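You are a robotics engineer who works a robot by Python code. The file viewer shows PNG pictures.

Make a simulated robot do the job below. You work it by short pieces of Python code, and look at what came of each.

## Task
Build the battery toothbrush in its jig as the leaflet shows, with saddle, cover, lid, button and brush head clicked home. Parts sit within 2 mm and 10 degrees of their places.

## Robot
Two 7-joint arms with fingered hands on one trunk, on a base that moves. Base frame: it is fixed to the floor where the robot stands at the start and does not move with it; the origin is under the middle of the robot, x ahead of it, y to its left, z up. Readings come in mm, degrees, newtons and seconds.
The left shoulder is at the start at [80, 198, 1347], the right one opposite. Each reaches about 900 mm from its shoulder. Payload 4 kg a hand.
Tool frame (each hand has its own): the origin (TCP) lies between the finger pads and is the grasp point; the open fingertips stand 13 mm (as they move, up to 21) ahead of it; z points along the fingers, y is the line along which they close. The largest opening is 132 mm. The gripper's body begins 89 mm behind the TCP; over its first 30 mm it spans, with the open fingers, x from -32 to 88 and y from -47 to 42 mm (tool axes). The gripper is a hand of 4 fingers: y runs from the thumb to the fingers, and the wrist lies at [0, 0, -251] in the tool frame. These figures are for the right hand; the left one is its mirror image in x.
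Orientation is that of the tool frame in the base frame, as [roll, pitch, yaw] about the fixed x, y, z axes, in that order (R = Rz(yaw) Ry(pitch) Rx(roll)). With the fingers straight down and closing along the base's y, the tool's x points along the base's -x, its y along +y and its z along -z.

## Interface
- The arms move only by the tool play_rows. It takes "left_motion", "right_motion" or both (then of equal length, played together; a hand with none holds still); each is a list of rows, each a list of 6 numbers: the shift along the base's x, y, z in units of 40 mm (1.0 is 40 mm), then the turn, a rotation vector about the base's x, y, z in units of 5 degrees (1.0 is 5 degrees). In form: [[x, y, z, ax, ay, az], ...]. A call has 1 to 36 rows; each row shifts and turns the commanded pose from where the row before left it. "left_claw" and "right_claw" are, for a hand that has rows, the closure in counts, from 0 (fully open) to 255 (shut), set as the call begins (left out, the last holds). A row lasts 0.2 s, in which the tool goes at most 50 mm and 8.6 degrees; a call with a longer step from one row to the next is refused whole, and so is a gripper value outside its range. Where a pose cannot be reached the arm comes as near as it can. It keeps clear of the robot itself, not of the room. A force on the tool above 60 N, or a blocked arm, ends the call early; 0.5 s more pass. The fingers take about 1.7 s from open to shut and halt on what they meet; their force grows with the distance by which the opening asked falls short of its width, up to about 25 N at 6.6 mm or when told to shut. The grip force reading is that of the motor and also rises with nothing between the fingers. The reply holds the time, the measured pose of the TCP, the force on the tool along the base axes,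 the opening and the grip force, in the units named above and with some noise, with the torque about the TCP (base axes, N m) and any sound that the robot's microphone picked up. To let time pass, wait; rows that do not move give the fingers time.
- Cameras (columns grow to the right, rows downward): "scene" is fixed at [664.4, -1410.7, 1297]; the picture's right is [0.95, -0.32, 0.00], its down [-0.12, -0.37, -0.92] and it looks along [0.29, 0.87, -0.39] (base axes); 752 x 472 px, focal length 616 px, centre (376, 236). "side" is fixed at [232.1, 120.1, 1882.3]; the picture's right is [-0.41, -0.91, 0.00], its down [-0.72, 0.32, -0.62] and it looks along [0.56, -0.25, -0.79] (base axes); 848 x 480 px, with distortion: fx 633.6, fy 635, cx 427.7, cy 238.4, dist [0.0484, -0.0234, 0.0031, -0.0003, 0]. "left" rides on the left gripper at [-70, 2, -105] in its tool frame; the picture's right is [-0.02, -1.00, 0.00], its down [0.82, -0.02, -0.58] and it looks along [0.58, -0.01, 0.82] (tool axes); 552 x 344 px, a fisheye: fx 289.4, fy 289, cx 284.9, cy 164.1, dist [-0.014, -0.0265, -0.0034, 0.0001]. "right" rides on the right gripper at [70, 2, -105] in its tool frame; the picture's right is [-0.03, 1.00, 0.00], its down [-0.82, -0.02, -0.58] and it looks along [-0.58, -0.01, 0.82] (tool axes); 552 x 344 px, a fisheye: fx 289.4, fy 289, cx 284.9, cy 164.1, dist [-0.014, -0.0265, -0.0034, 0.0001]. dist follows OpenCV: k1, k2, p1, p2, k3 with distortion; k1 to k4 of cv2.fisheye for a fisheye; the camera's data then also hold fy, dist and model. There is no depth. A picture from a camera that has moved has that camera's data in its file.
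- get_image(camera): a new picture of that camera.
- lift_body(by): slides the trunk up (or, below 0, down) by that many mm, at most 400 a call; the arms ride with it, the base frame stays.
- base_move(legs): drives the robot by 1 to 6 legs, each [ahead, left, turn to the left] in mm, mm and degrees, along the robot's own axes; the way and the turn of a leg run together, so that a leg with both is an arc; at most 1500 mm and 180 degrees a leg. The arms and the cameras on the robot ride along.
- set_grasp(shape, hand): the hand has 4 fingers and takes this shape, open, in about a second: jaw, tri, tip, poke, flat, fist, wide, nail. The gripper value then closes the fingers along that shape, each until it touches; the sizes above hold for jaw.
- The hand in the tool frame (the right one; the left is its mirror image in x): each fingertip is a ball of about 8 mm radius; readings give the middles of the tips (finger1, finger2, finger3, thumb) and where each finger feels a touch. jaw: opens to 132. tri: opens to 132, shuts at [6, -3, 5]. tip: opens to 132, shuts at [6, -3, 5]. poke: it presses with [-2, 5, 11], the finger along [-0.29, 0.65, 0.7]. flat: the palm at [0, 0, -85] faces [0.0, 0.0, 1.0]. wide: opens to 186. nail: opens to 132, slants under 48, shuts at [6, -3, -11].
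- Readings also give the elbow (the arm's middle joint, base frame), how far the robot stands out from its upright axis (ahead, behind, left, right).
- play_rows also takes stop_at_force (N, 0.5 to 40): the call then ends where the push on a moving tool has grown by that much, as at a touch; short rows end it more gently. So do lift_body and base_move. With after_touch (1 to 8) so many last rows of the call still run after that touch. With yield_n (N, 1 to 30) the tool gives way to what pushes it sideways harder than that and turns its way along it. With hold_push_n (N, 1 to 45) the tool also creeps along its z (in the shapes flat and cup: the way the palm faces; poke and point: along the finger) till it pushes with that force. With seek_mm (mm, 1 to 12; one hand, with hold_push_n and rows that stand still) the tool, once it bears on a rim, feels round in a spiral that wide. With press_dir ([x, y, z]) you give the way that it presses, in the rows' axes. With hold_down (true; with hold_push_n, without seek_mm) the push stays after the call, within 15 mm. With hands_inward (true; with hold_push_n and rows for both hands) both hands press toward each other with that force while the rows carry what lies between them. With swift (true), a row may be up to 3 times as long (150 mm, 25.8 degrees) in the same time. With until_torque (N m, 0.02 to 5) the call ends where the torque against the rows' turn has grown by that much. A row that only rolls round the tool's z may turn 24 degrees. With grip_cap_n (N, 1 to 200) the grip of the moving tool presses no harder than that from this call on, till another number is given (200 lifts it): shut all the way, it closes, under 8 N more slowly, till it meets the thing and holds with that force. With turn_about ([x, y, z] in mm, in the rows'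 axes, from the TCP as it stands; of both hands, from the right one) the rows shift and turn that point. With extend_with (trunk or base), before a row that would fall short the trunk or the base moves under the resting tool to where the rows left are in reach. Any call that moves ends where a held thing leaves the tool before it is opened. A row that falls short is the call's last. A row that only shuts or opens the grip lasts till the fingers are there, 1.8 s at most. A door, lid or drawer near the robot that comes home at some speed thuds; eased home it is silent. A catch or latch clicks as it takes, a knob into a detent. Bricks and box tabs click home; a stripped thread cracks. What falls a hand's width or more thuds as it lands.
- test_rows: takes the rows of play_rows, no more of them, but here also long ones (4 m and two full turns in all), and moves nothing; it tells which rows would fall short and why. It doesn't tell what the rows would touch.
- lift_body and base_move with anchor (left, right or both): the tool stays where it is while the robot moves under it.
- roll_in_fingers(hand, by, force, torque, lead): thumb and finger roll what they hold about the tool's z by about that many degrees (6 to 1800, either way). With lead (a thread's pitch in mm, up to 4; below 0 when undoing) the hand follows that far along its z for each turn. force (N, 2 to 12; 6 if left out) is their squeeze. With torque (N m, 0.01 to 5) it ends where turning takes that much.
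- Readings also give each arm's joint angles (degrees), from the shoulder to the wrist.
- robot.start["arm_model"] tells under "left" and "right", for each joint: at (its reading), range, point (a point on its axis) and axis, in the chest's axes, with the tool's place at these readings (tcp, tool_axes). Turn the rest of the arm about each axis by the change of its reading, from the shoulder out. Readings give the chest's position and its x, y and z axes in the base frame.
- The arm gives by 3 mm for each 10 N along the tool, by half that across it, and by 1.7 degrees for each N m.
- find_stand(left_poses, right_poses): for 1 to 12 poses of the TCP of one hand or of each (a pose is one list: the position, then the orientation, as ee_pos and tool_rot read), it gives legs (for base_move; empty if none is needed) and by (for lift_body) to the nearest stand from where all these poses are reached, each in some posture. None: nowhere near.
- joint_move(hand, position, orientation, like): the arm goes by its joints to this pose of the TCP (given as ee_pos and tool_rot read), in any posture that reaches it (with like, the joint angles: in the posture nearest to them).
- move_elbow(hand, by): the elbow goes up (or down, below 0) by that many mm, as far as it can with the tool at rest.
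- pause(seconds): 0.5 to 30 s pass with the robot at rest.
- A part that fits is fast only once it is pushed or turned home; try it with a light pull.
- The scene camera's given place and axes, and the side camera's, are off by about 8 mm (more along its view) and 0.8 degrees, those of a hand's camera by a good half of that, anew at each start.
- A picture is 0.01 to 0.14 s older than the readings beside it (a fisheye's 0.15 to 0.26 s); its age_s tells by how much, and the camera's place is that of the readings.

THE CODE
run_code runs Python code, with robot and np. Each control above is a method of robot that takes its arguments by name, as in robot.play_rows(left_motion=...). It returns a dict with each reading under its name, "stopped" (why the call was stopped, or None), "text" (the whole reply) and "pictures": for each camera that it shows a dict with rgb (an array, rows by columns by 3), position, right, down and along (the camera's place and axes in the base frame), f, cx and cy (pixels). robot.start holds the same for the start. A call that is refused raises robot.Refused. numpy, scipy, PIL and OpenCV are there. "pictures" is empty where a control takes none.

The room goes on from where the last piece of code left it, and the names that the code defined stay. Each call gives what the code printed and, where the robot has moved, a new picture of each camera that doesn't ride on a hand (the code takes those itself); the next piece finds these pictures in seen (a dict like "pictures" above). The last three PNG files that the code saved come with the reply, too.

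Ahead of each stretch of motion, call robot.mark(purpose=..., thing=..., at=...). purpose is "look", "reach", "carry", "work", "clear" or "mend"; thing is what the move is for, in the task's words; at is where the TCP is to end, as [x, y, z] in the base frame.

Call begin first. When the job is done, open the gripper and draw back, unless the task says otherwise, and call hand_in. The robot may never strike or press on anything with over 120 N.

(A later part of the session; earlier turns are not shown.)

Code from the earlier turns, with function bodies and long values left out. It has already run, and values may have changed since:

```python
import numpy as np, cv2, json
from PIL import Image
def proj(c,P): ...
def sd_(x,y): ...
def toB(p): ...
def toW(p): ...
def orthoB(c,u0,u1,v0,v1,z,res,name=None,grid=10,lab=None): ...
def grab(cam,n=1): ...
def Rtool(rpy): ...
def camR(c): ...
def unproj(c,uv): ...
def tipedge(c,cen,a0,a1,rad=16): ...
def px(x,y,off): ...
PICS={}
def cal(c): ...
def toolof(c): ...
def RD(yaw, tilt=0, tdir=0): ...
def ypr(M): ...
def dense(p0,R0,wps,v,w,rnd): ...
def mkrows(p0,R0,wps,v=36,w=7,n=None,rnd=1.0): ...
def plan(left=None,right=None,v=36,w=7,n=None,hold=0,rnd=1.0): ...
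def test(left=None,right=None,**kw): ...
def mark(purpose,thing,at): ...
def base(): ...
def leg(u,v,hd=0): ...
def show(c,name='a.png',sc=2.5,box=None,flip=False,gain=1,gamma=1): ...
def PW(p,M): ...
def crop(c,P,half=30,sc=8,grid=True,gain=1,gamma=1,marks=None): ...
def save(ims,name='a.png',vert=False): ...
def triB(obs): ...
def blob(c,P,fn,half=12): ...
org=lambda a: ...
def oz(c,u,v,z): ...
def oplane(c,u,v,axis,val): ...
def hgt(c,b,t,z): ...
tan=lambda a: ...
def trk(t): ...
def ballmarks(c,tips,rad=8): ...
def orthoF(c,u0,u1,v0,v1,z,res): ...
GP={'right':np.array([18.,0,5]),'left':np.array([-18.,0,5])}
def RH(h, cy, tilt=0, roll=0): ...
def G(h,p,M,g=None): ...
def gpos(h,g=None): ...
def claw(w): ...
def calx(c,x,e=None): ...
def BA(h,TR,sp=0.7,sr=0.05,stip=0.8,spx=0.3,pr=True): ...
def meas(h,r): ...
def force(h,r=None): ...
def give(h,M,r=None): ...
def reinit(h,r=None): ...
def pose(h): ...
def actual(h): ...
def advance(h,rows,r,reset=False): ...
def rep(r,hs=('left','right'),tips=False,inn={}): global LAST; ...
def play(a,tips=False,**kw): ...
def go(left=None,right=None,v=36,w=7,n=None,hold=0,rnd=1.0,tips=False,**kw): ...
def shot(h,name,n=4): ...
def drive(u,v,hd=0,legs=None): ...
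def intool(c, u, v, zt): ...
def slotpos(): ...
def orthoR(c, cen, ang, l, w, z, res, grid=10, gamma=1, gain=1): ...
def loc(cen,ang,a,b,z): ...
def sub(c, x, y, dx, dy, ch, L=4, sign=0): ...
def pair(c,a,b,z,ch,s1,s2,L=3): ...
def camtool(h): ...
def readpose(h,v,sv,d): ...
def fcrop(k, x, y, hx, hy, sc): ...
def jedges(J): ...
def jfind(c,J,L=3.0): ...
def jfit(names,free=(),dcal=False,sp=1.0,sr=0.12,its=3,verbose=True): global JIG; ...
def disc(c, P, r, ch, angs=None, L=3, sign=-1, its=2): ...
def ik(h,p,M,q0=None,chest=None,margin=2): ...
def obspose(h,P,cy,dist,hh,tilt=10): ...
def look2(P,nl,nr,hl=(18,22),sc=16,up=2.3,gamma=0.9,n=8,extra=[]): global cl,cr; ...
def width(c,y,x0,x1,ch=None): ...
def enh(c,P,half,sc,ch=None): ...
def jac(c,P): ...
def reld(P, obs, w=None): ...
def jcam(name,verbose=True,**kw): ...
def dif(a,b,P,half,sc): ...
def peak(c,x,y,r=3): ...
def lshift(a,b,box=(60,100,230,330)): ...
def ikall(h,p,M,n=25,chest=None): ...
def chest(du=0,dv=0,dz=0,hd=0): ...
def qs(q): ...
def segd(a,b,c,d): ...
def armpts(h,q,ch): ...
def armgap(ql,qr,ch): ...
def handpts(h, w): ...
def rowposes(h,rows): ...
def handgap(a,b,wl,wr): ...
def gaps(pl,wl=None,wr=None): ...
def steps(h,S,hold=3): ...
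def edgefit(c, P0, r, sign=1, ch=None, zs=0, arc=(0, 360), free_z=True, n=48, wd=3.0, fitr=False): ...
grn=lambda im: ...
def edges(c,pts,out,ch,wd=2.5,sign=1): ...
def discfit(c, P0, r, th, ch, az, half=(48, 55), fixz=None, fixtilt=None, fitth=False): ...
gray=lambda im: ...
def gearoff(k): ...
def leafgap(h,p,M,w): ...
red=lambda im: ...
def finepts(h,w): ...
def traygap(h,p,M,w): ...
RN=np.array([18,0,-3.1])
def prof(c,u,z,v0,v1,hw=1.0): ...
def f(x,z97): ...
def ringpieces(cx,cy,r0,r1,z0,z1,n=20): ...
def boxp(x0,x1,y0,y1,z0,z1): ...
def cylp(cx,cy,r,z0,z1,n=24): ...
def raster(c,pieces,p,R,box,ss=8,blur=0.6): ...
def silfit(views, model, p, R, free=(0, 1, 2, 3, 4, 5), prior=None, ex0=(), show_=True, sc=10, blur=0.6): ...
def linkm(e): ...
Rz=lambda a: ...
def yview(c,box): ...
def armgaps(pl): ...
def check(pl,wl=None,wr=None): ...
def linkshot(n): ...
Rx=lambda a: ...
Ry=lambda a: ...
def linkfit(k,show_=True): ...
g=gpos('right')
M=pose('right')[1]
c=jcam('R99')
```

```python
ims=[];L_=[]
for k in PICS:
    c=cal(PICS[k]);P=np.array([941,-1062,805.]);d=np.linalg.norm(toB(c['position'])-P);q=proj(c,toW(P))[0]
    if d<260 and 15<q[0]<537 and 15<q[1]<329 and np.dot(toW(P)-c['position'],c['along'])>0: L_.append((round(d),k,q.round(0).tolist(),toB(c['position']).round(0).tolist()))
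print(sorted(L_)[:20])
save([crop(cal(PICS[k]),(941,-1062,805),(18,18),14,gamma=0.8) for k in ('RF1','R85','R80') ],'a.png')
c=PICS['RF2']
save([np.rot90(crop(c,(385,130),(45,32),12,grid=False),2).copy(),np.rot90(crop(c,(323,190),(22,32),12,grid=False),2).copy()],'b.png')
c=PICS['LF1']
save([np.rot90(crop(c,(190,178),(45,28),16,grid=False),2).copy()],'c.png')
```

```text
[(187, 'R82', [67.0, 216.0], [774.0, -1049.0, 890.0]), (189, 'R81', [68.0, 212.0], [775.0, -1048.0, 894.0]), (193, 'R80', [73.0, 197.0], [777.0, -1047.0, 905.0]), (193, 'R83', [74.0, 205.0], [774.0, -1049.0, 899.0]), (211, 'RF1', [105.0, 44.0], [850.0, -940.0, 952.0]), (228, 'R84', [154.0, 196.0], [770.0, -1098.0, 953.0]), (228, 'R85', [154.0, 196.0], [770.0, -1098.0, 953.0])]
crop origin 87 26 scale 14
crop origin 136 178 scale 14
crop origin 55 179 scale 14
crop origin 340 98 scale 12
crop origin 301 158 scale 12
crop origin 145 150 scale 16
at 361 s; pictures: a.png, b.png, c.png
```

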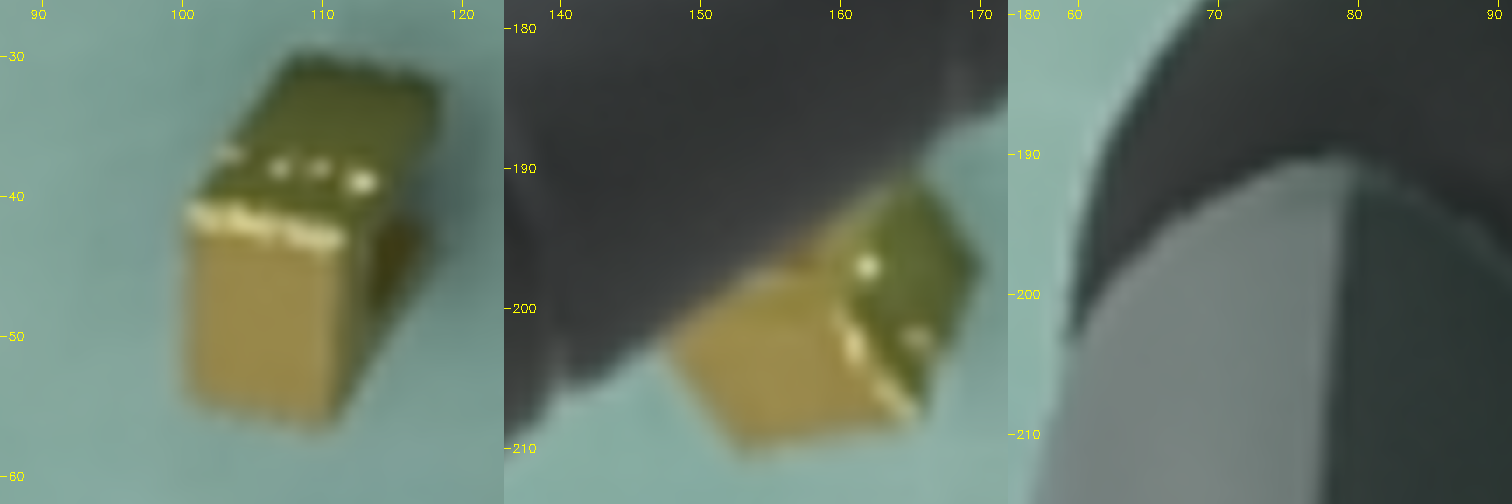

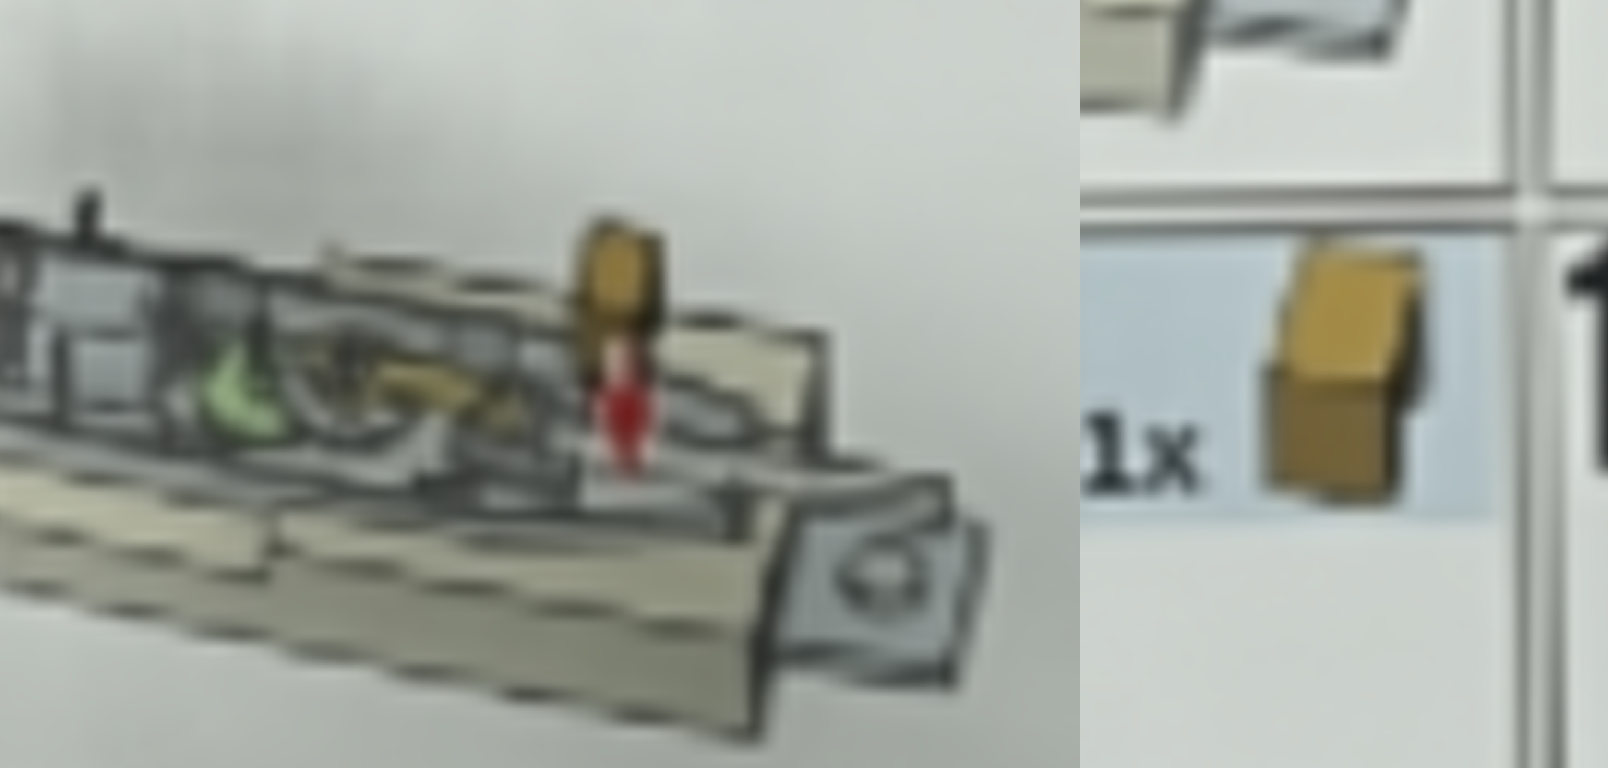

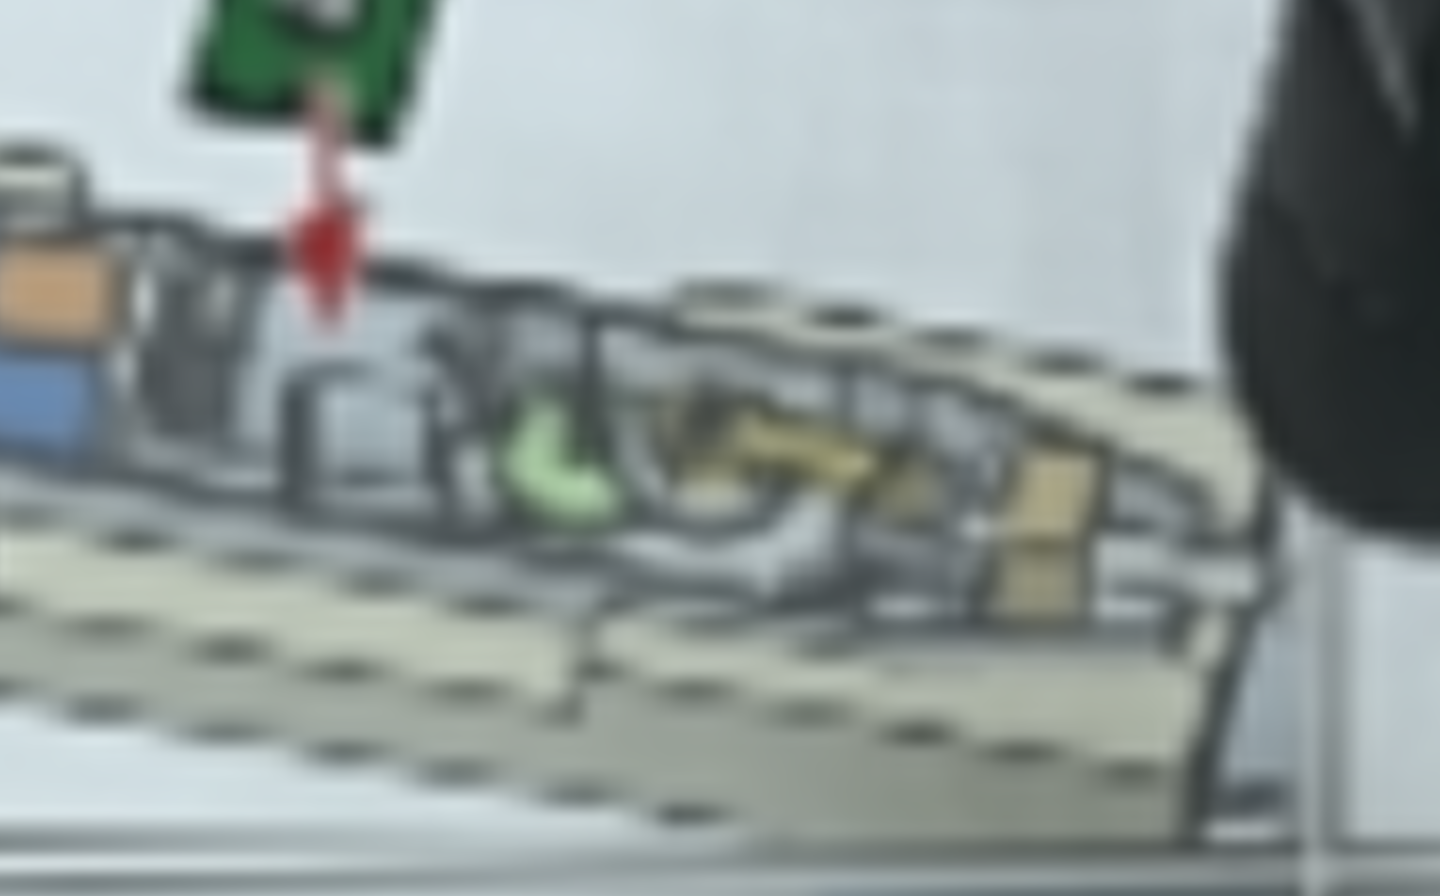

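```python
def leafim(c,v0,v1,s0,s1,res,off=0):
    d=np.array([150,0,261.]);d/=np.linalg.norm(d);n=np.array([-d[2],0,d[0]])
    S,V=np.meshgrid(np.arange(s1,s0,-res),np.arange(v0,v1,-res),indexing='ij')
    P=np.array([946,0,800.])+S[...,None]*d+off*n;P[...,1]=V
    uv=proj(c,toW(P.reshape(-1,3))).reshape(S.shape+(2,)).astype(np.float32)
    return np.clip(cv2.remap(c['rgbf'],uv[...,0],uv[...,1],cv2.INTER_CUBIC),0,255).astype(np.uint8)
ims=[leafim(cal(PICS[k]),-600,-1035,-5,305,0.5) for k in ('LF1','LF2','RF1','RF2')]
Image.fromarray(np.vstack([np.hstack(ims[:2]),np.hstack(ims[2:])])).save('a.png')
```

```text
at 361 s; pictures: a.png
```

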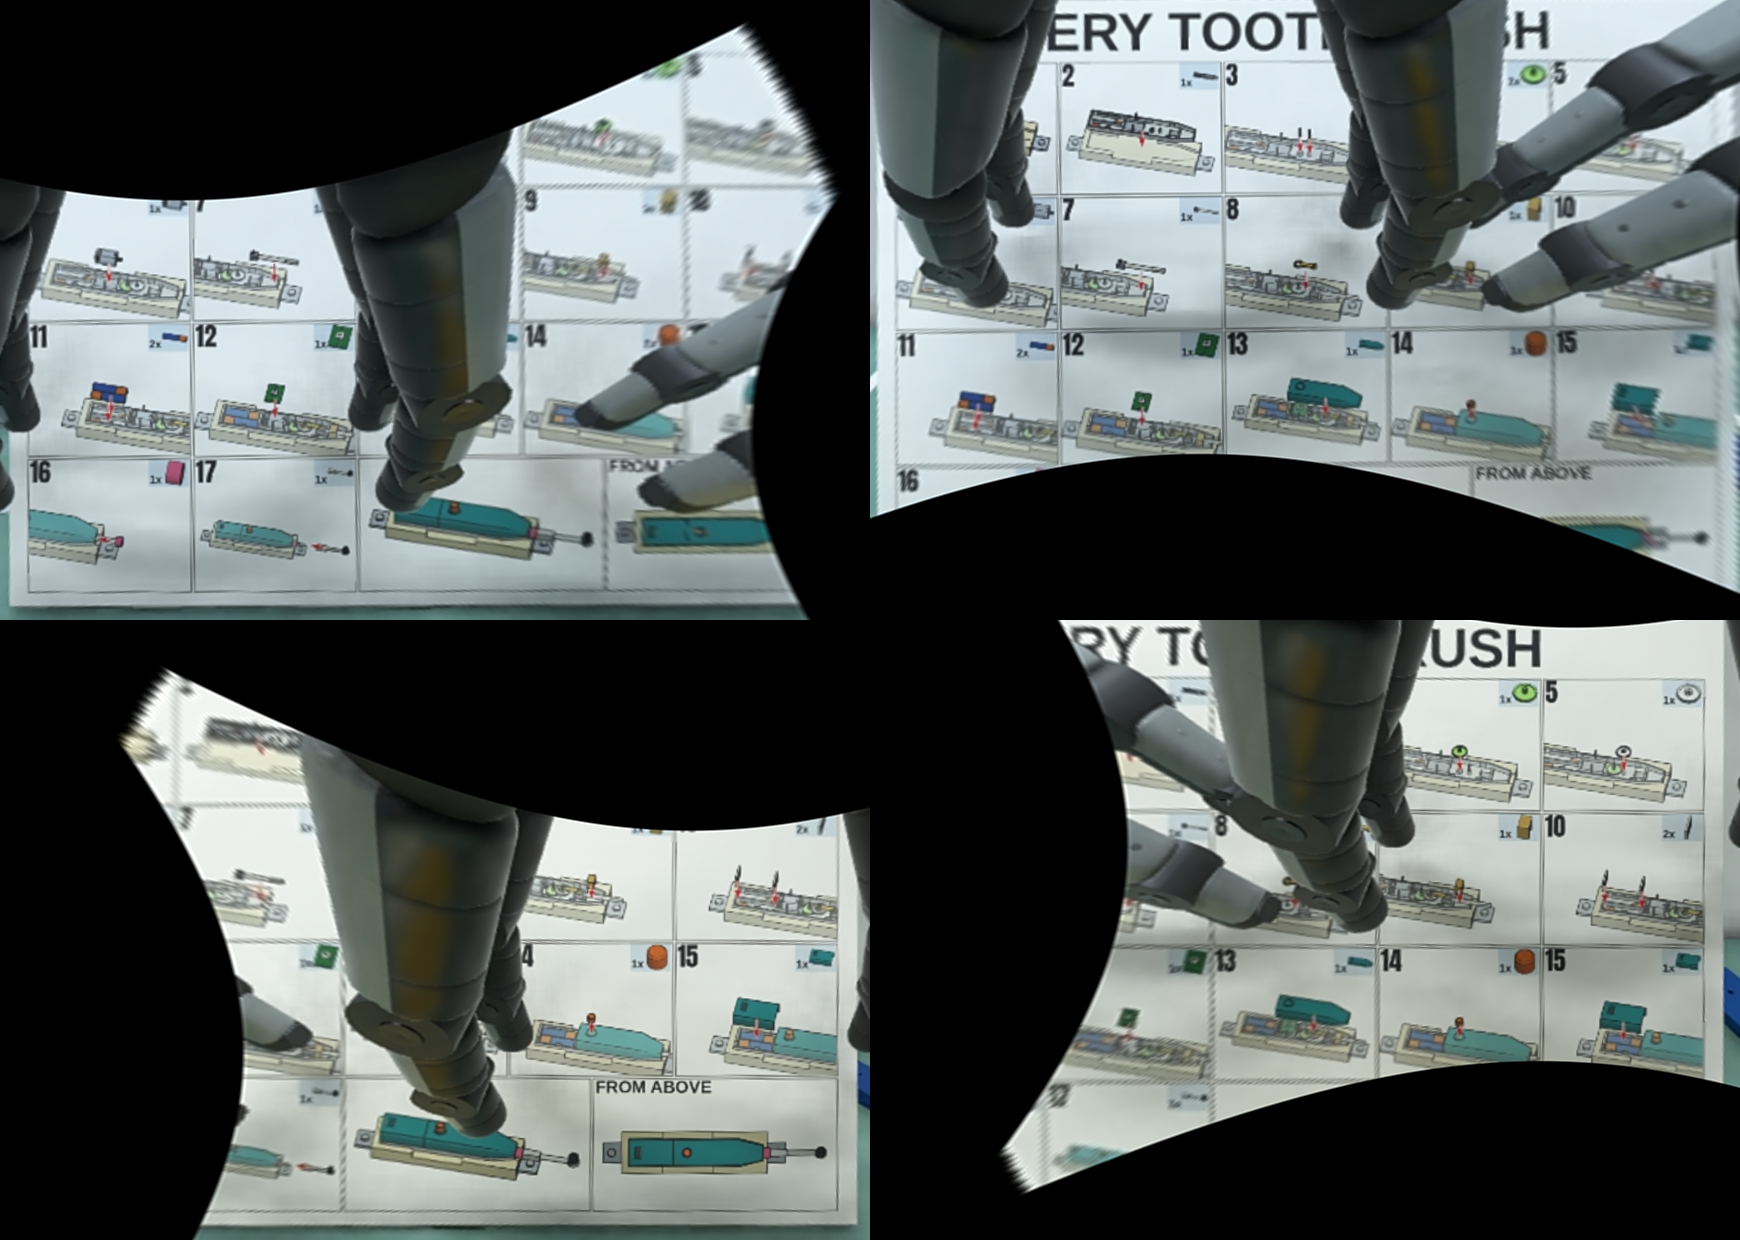

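```python
def gridim(im,st=100):
    im=im.copy()
    for x in range(0,im.shape[1],st): cv2.line(im,(x,0),(x,8),(255,0,0),1);cv2.putText(im,str(x),(x+2,20),0,0.4,(255,0,0),1)
    for y in range(0,im.shape[0],st): cv2.line(im,(0,y),(8,y),(255,0,0),1);cv2.putText(im,str(y),(10,y+4),0,0.4,(255,0,0),1)
    return im
P12=leafim(cal(PICS['LF1']),-696,-780,72,118,0.05)
P9=leafim(cal(PICS['RF2']),-852,-915,148,182,0.04)
save([gridim(P12)],'a.png');save([gridim(P9)],'b.png')
```

```text
at 361 s; pictures: a.png, b.png
```

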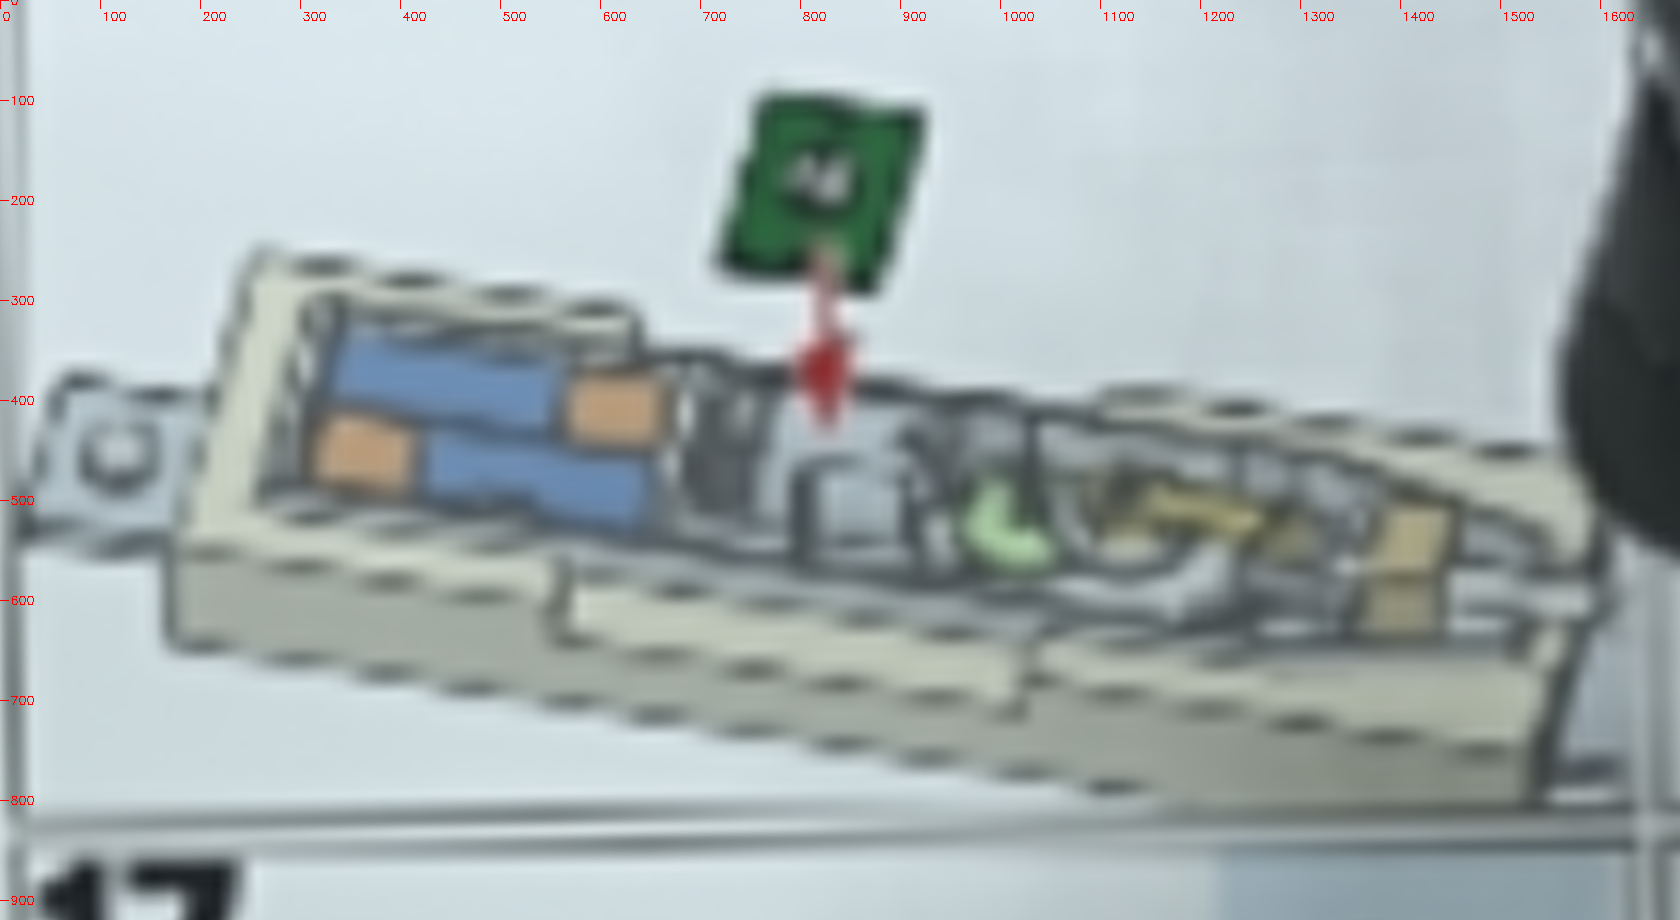

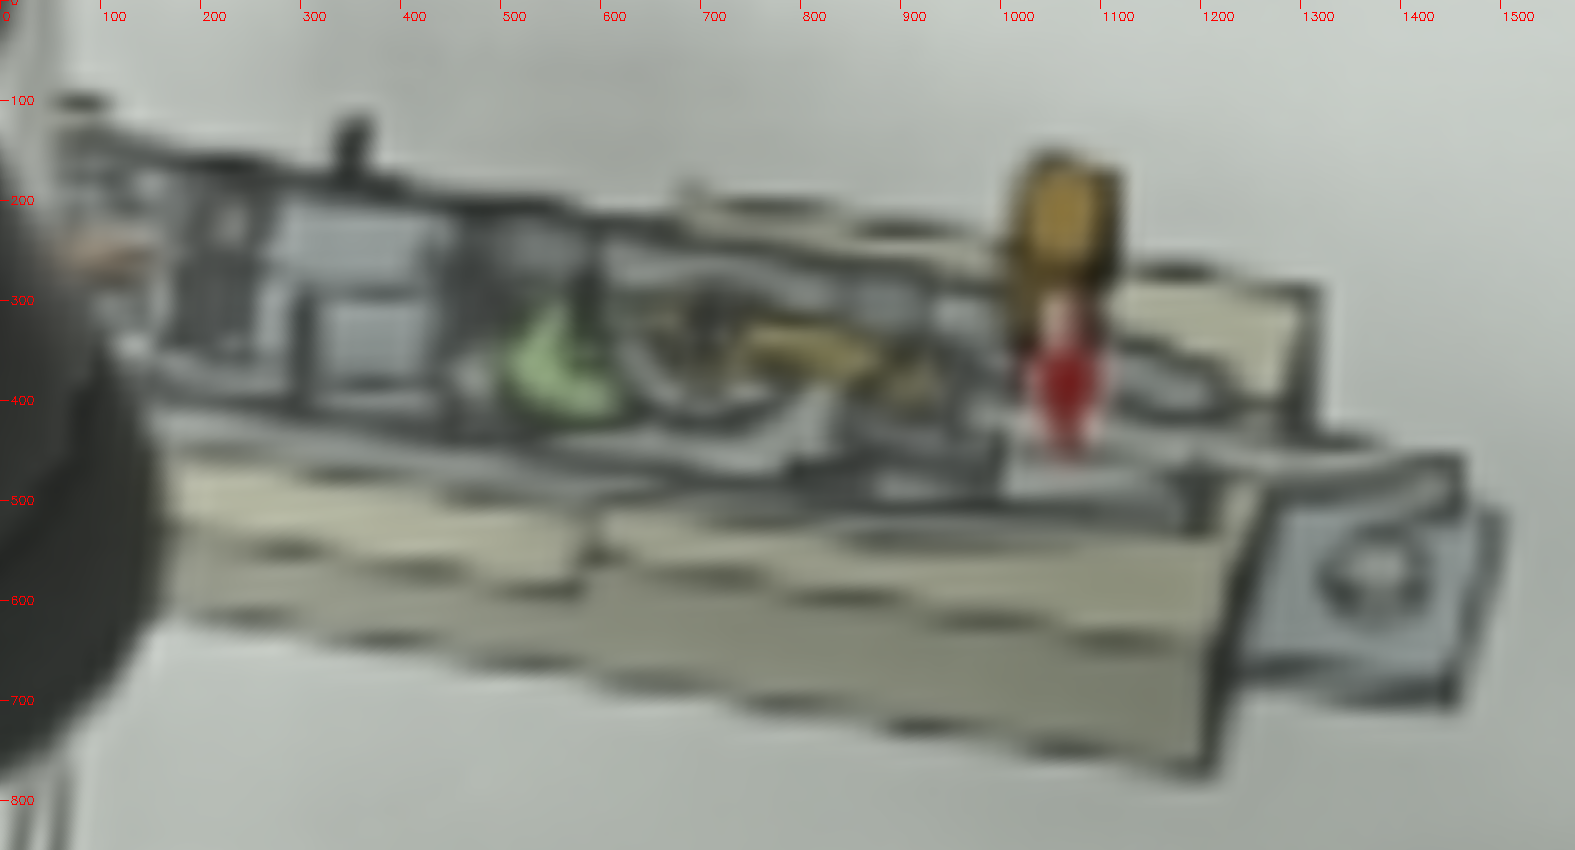

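```python
ims=[orthoR(cal(PICS[k]),(941,-1062),0,(-22,22),(-22,22),812.3,0.08,grid=5,gamma=0.9) for k in ('RF1','R85','R99')]
save(ims,'a.png')
s=grab('scene',8)
save([orthoB(cal(PICS['RF1']),860,1080,-1200,-960,800,0.3),orthoB(s,860,1080,-1200,-960,800,0.3)],'b.png')
q=None
for cy,t,P in ((110,2,(941,-1062,811)),(95,2,(941,-1062,811)),(95,2,(941,-1062,850)),(95,2,(850,-960,870)),(90,2,(764.5,-872,850)),(90,2,(764.5,-872,825)),(90,0,(764.5,-872,825))):
    M=RH('right',cy,t);p,_=G('right',P,M,RN);q,e=ik('right',p,M,q);print(cy,qs(q),round(e,2),leafgap('right',p,M,14))
```

```text
110   12   19   23   60  134  126  104 0.0 4
95   12   19   22   61  133  127  118 0.0 17
95   12   18   29   62  127  136  111 0.0 17
95    0  -10   51   75  113  154  109 0.0 76
90  -16  -24   47   92  109  158  127 0.0 142
90  -16  -21   39   94  116  151  133 0.0 130
90  -14  -20   38   95  118  150  133 0.0 130
at 361 s; pictures: a.png, b.png
```

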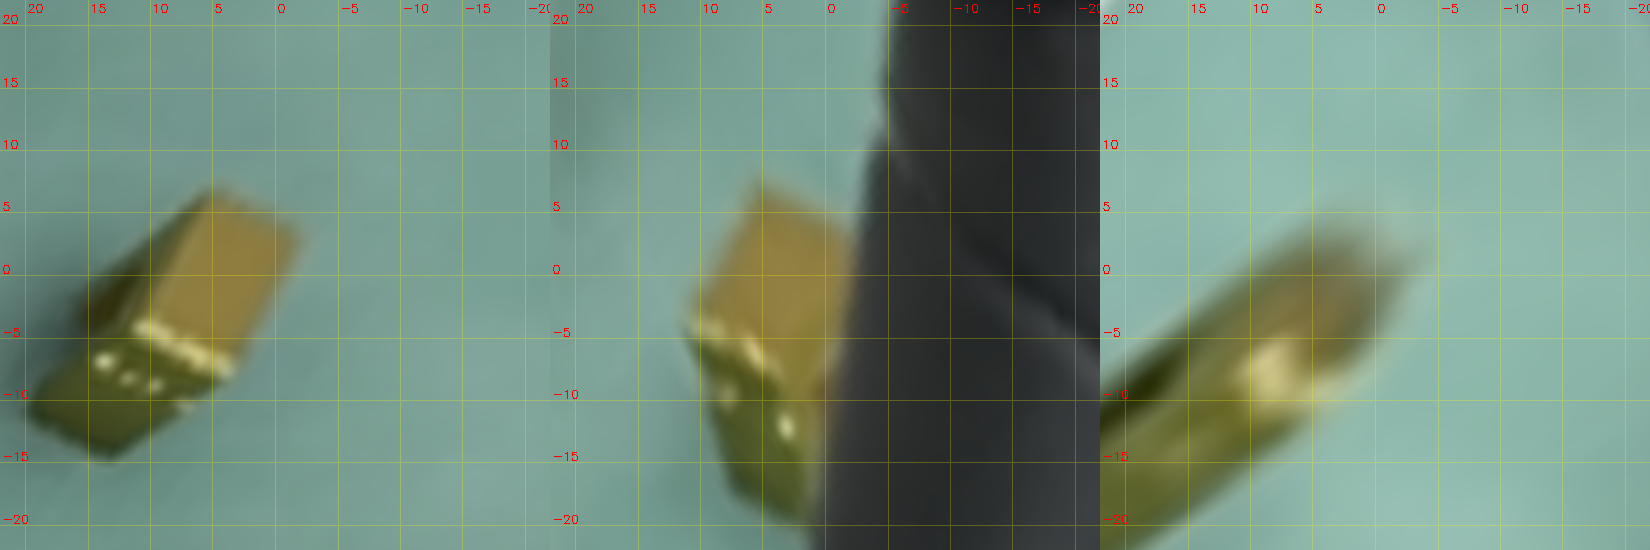

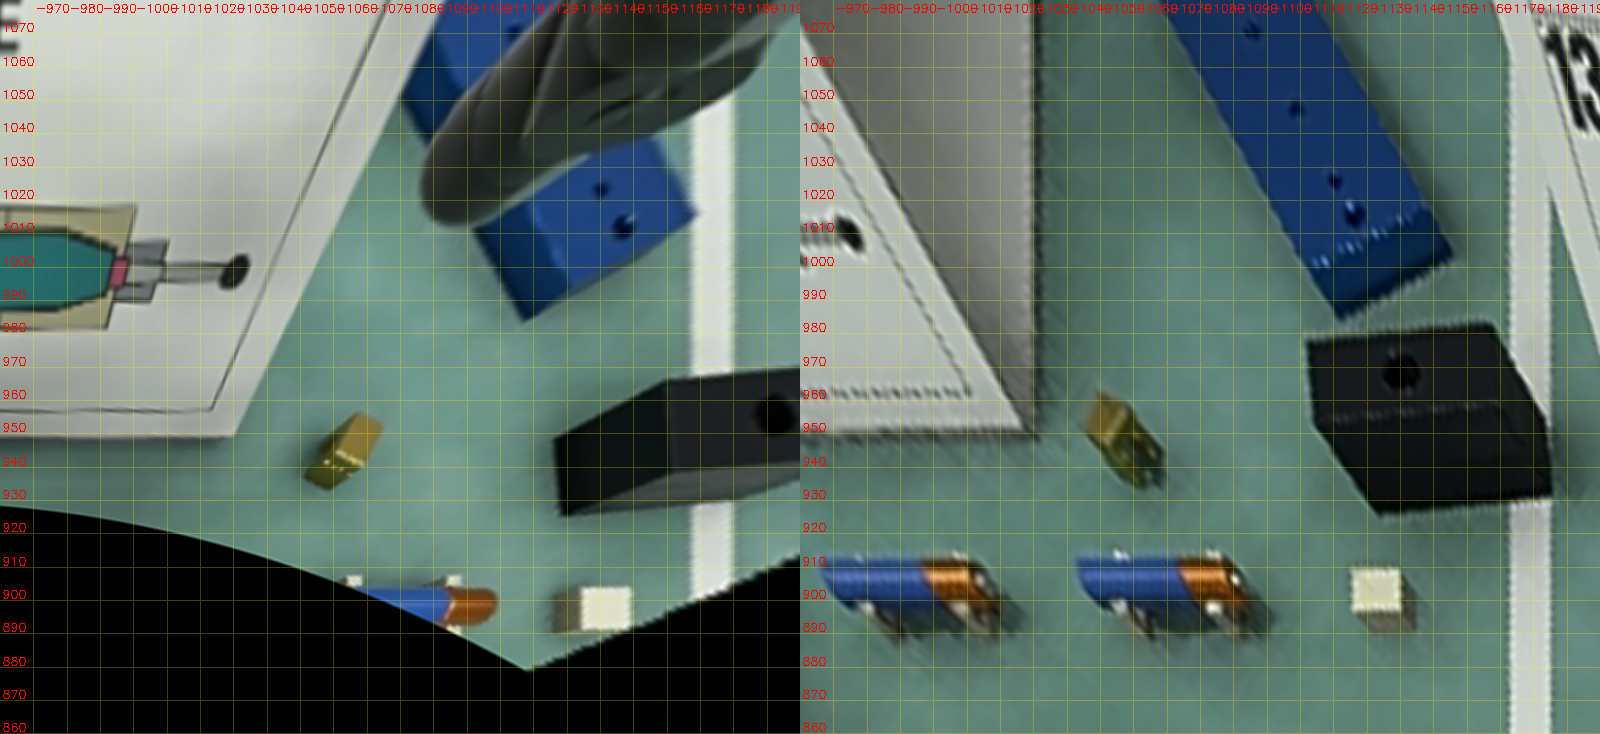

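```python
SD=np.array([940.3,-1057.5,812.3]);Msd=RH('right',63,5)
wr=[G('right',(790,-900,878),RH('right',108,1)),G('right',(880,-1030,872),RH('right',78,4)),G('right',(936,-1059,846),Msd),G('right',(939.5,-1057.5,828),Msd)]
pl=plan(right=wr,v=34,w=7,hold=3);check(pl,14,18)
p,M=G('right',SD-[0,0,2.5],Msd);print(leafgap('right',p,M,18),qs(ik('right',p,M)[0]))
for t in (5,):
  for z in (845,835,824):
    p,M=G('right',(764.5,-872.4,z),RH('right',90,t));q,e=ik('right',p,M);print(qs(q),e)
```

```text
15 rows; every row is in reach
 hands 91 arms (193, ' -16    2   48   58  128  137  -36', '  10   20   19   67  123  138  144')
  right tray 25.0 leaf 27
19   10   19   20   63  127  132  148
 -18  -20   43   94  102  162  123 7.926818939023251e-05
 -18  -19   39   96  105  159  126 0.0001327751414462111
 -18  -18   35   96  109  155  130 0.00018719117741502483
at 361 s; pictures: scene, side
```

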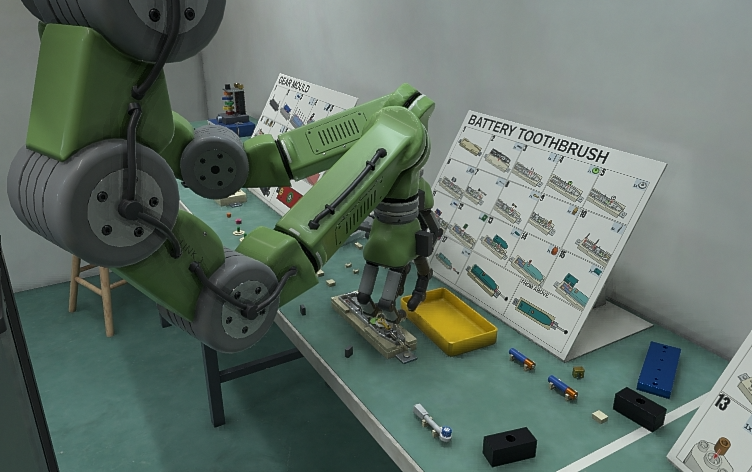

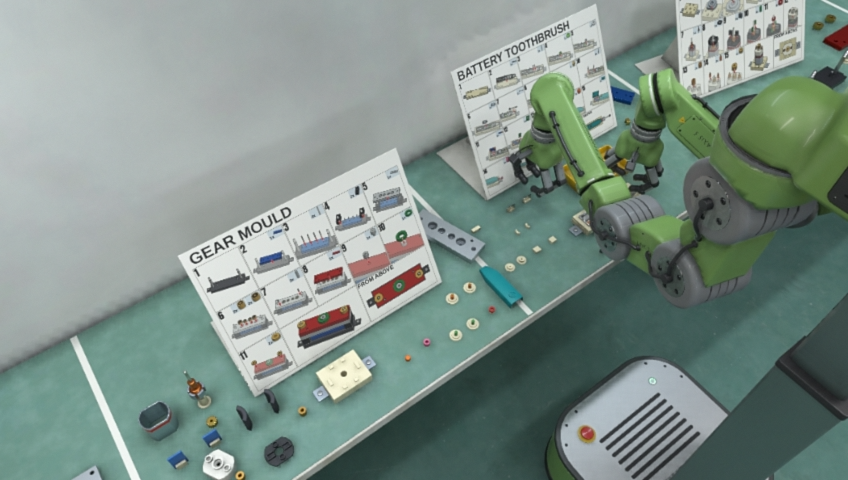

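```python
c=cal(PICS['L98']);print(toB(c['position']))
save([orthoR(c,(895,-665),90,(-45,40),(-14,14),z,0.09,grid=5) for z in (800,806,815)],'a.png')
L_=[]
for k in PICS:
    c=cal(PICS[k]);P=np.array([895,-685,808.]);d=np.linalg.norm(toB(c['position'])-P);q=proj(c,toW(P))[0]
    if d<230 and 15<q[0]<537 and 15<q[1]<329 and np.dot(toW(P)-c['position'],c['along'])>0: L_.append((round(d),k,q.round(0).tolist(),toB(c['position']).round(0).tolist()))
print(sorted(L_)[:30])
s=grab('side',8)
save([crop(s,(895,-660,808),(22,18),24)],'b.png')
```

```text
[ 892.54 -624.01  947.6 ]
[(152, 'L98', [289.0, 105.0], [893.0, -624.0, 948.0]), (157, 'R64', [28.0, 51.0], [773.0, -701.0, 906.0]), (175, 'L90', [389.0, 249.0], [832.0, -555.0, 907.0]), (176, 'L89', [388.0, 248.0], [832.0, -555.0, 908.0]), (176, 'R65', [58.0, 56.0], [772.0, -713.0, 931.0]), (181, 'L91', [385.0, 236.0], [832.0, -554.0, 917.0]), (184, 'L80', [493.0, 193.0], [772.0, -587.0, 903.0]), (184, 'L81', [492.0, 193.0], [772.0, -587.0, 903.0]), (185, 'L87', [384.0, 229.0], [831.0, -555.0, 922.0]), (185, 'L88', [384.0, 229.0], [831.0, -555.0, 922.0]), (189, 'L82', [485.0, 176.0], [772.0, -590.0, 915.0]), (191, 'L79', [486.0, 181.0], [770.0, -587.0, 914.0]), (216, 'L57', [461.0, 224.0], [775.0, -527.0, 893.0]), (216, 'L58', [461.0, 224.0], [775.0, -527.0, 893.0]), (221, 'L59', [456.0, 211.0], [775.0, -527.0, 906.0]), (222, 'L56', [456.0, 207.0], [774.0, -527.0, 907.0])]
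crop origin 497 182 scale 24
at 361 s; pictures: a.png, b.png
```

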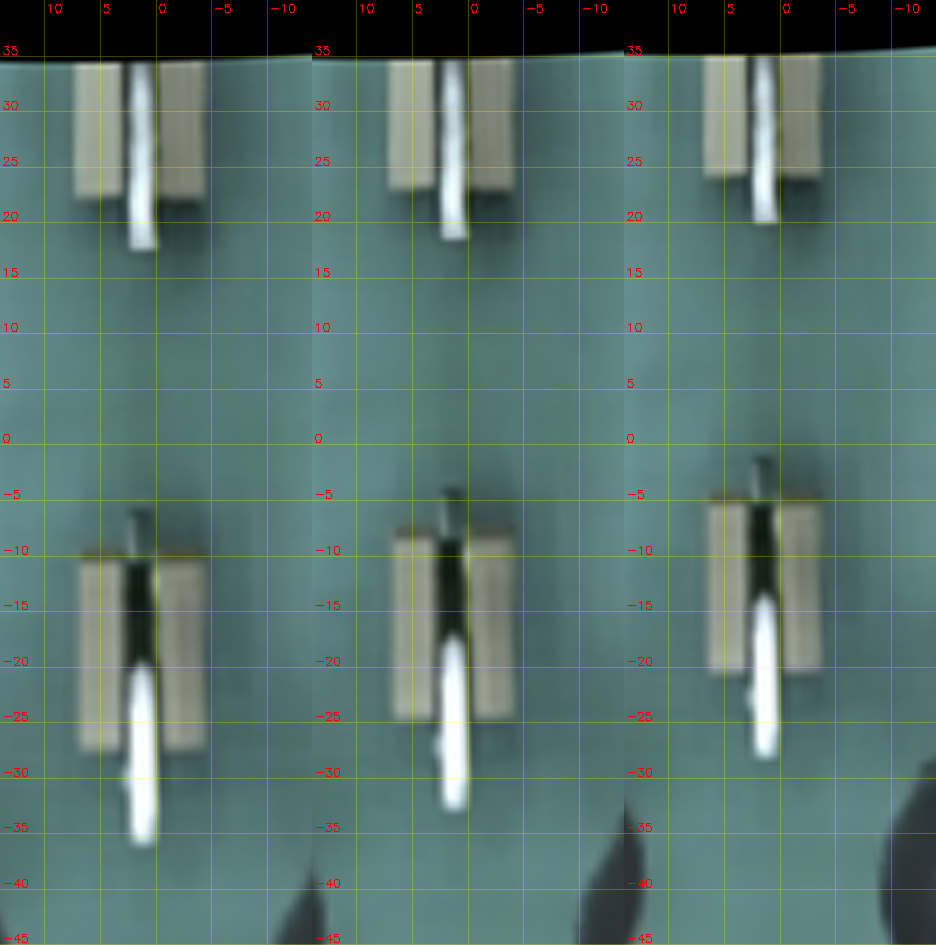

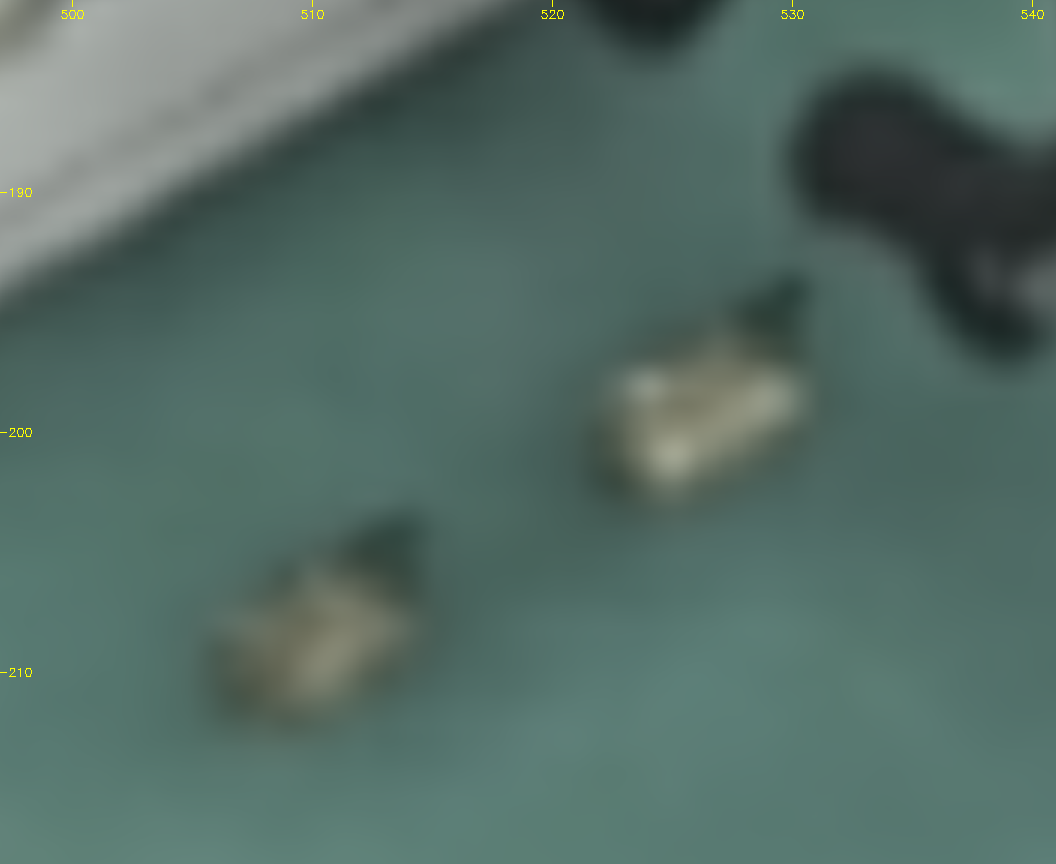

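```python
Mc=RH('left',90,0)
pl=plan(left=[G('left',(893.4,-682.5,826),Mc)],right=wr,v=34,w=7,hold=3);check(pl,14,18)
mark('reach','saddle',SD)
play(pl,right_claw=claw(17))
cl=shot('left','L99',6);cr=shot('right','R100',6)
save([cv2.resize(cl['rgb'],None,fx=2.6,fy=2.6,interpolation=cv2.INTER_CUBIC)],'a.png')
save([cv2.resize(cr['rgb'],None,fx=2.6,fy=2.6,interpolation=cv2.INTER_CUBIC)],'b.png')
save([orthoR(cr,SD,243,(-16,16),(-16,16),z,0.06,grid=5) for z in (812.3,800)]+[orthoR(cal(PICS['RF1']),SD,243,(-16,16),(-16,16),812.3,0.06,grid=5)],'c.png')
```

```text
15 rows; every row is in reach
 hands 91 arms (193, ' -16    3   44   58  132  132  -33', '  10   20   19   67  123  138  144')
  left tray 66.0 leaf 19
  right tray 25.0 leaf 27
t 364.1 stopped None []
  left G [ 893.6  -682.27  826.09] ypr [-90.   -0.1   0. ] inn [0.5, 0.6, 0.2] F [-0.1  0.2  0. ] T [-0.01  0.01  0.01] w 14.4 g 0.1 q [-16   3  42  60 130 134 -34] touch None
  right G [  939.77 -1057.52   827.62] ypr [63.1 -2.6 -4.4] inn [0.4, -0.0, -0.5] F [ 0.5 -0.3 -0. ] T [ 0.01 -0.01  0.02] w 15.1 g 0.1 q [ 10  23  14  71 120 141 141] touch None
at 364 s; pictures: scene, side, a.png, b.png, c.png
```

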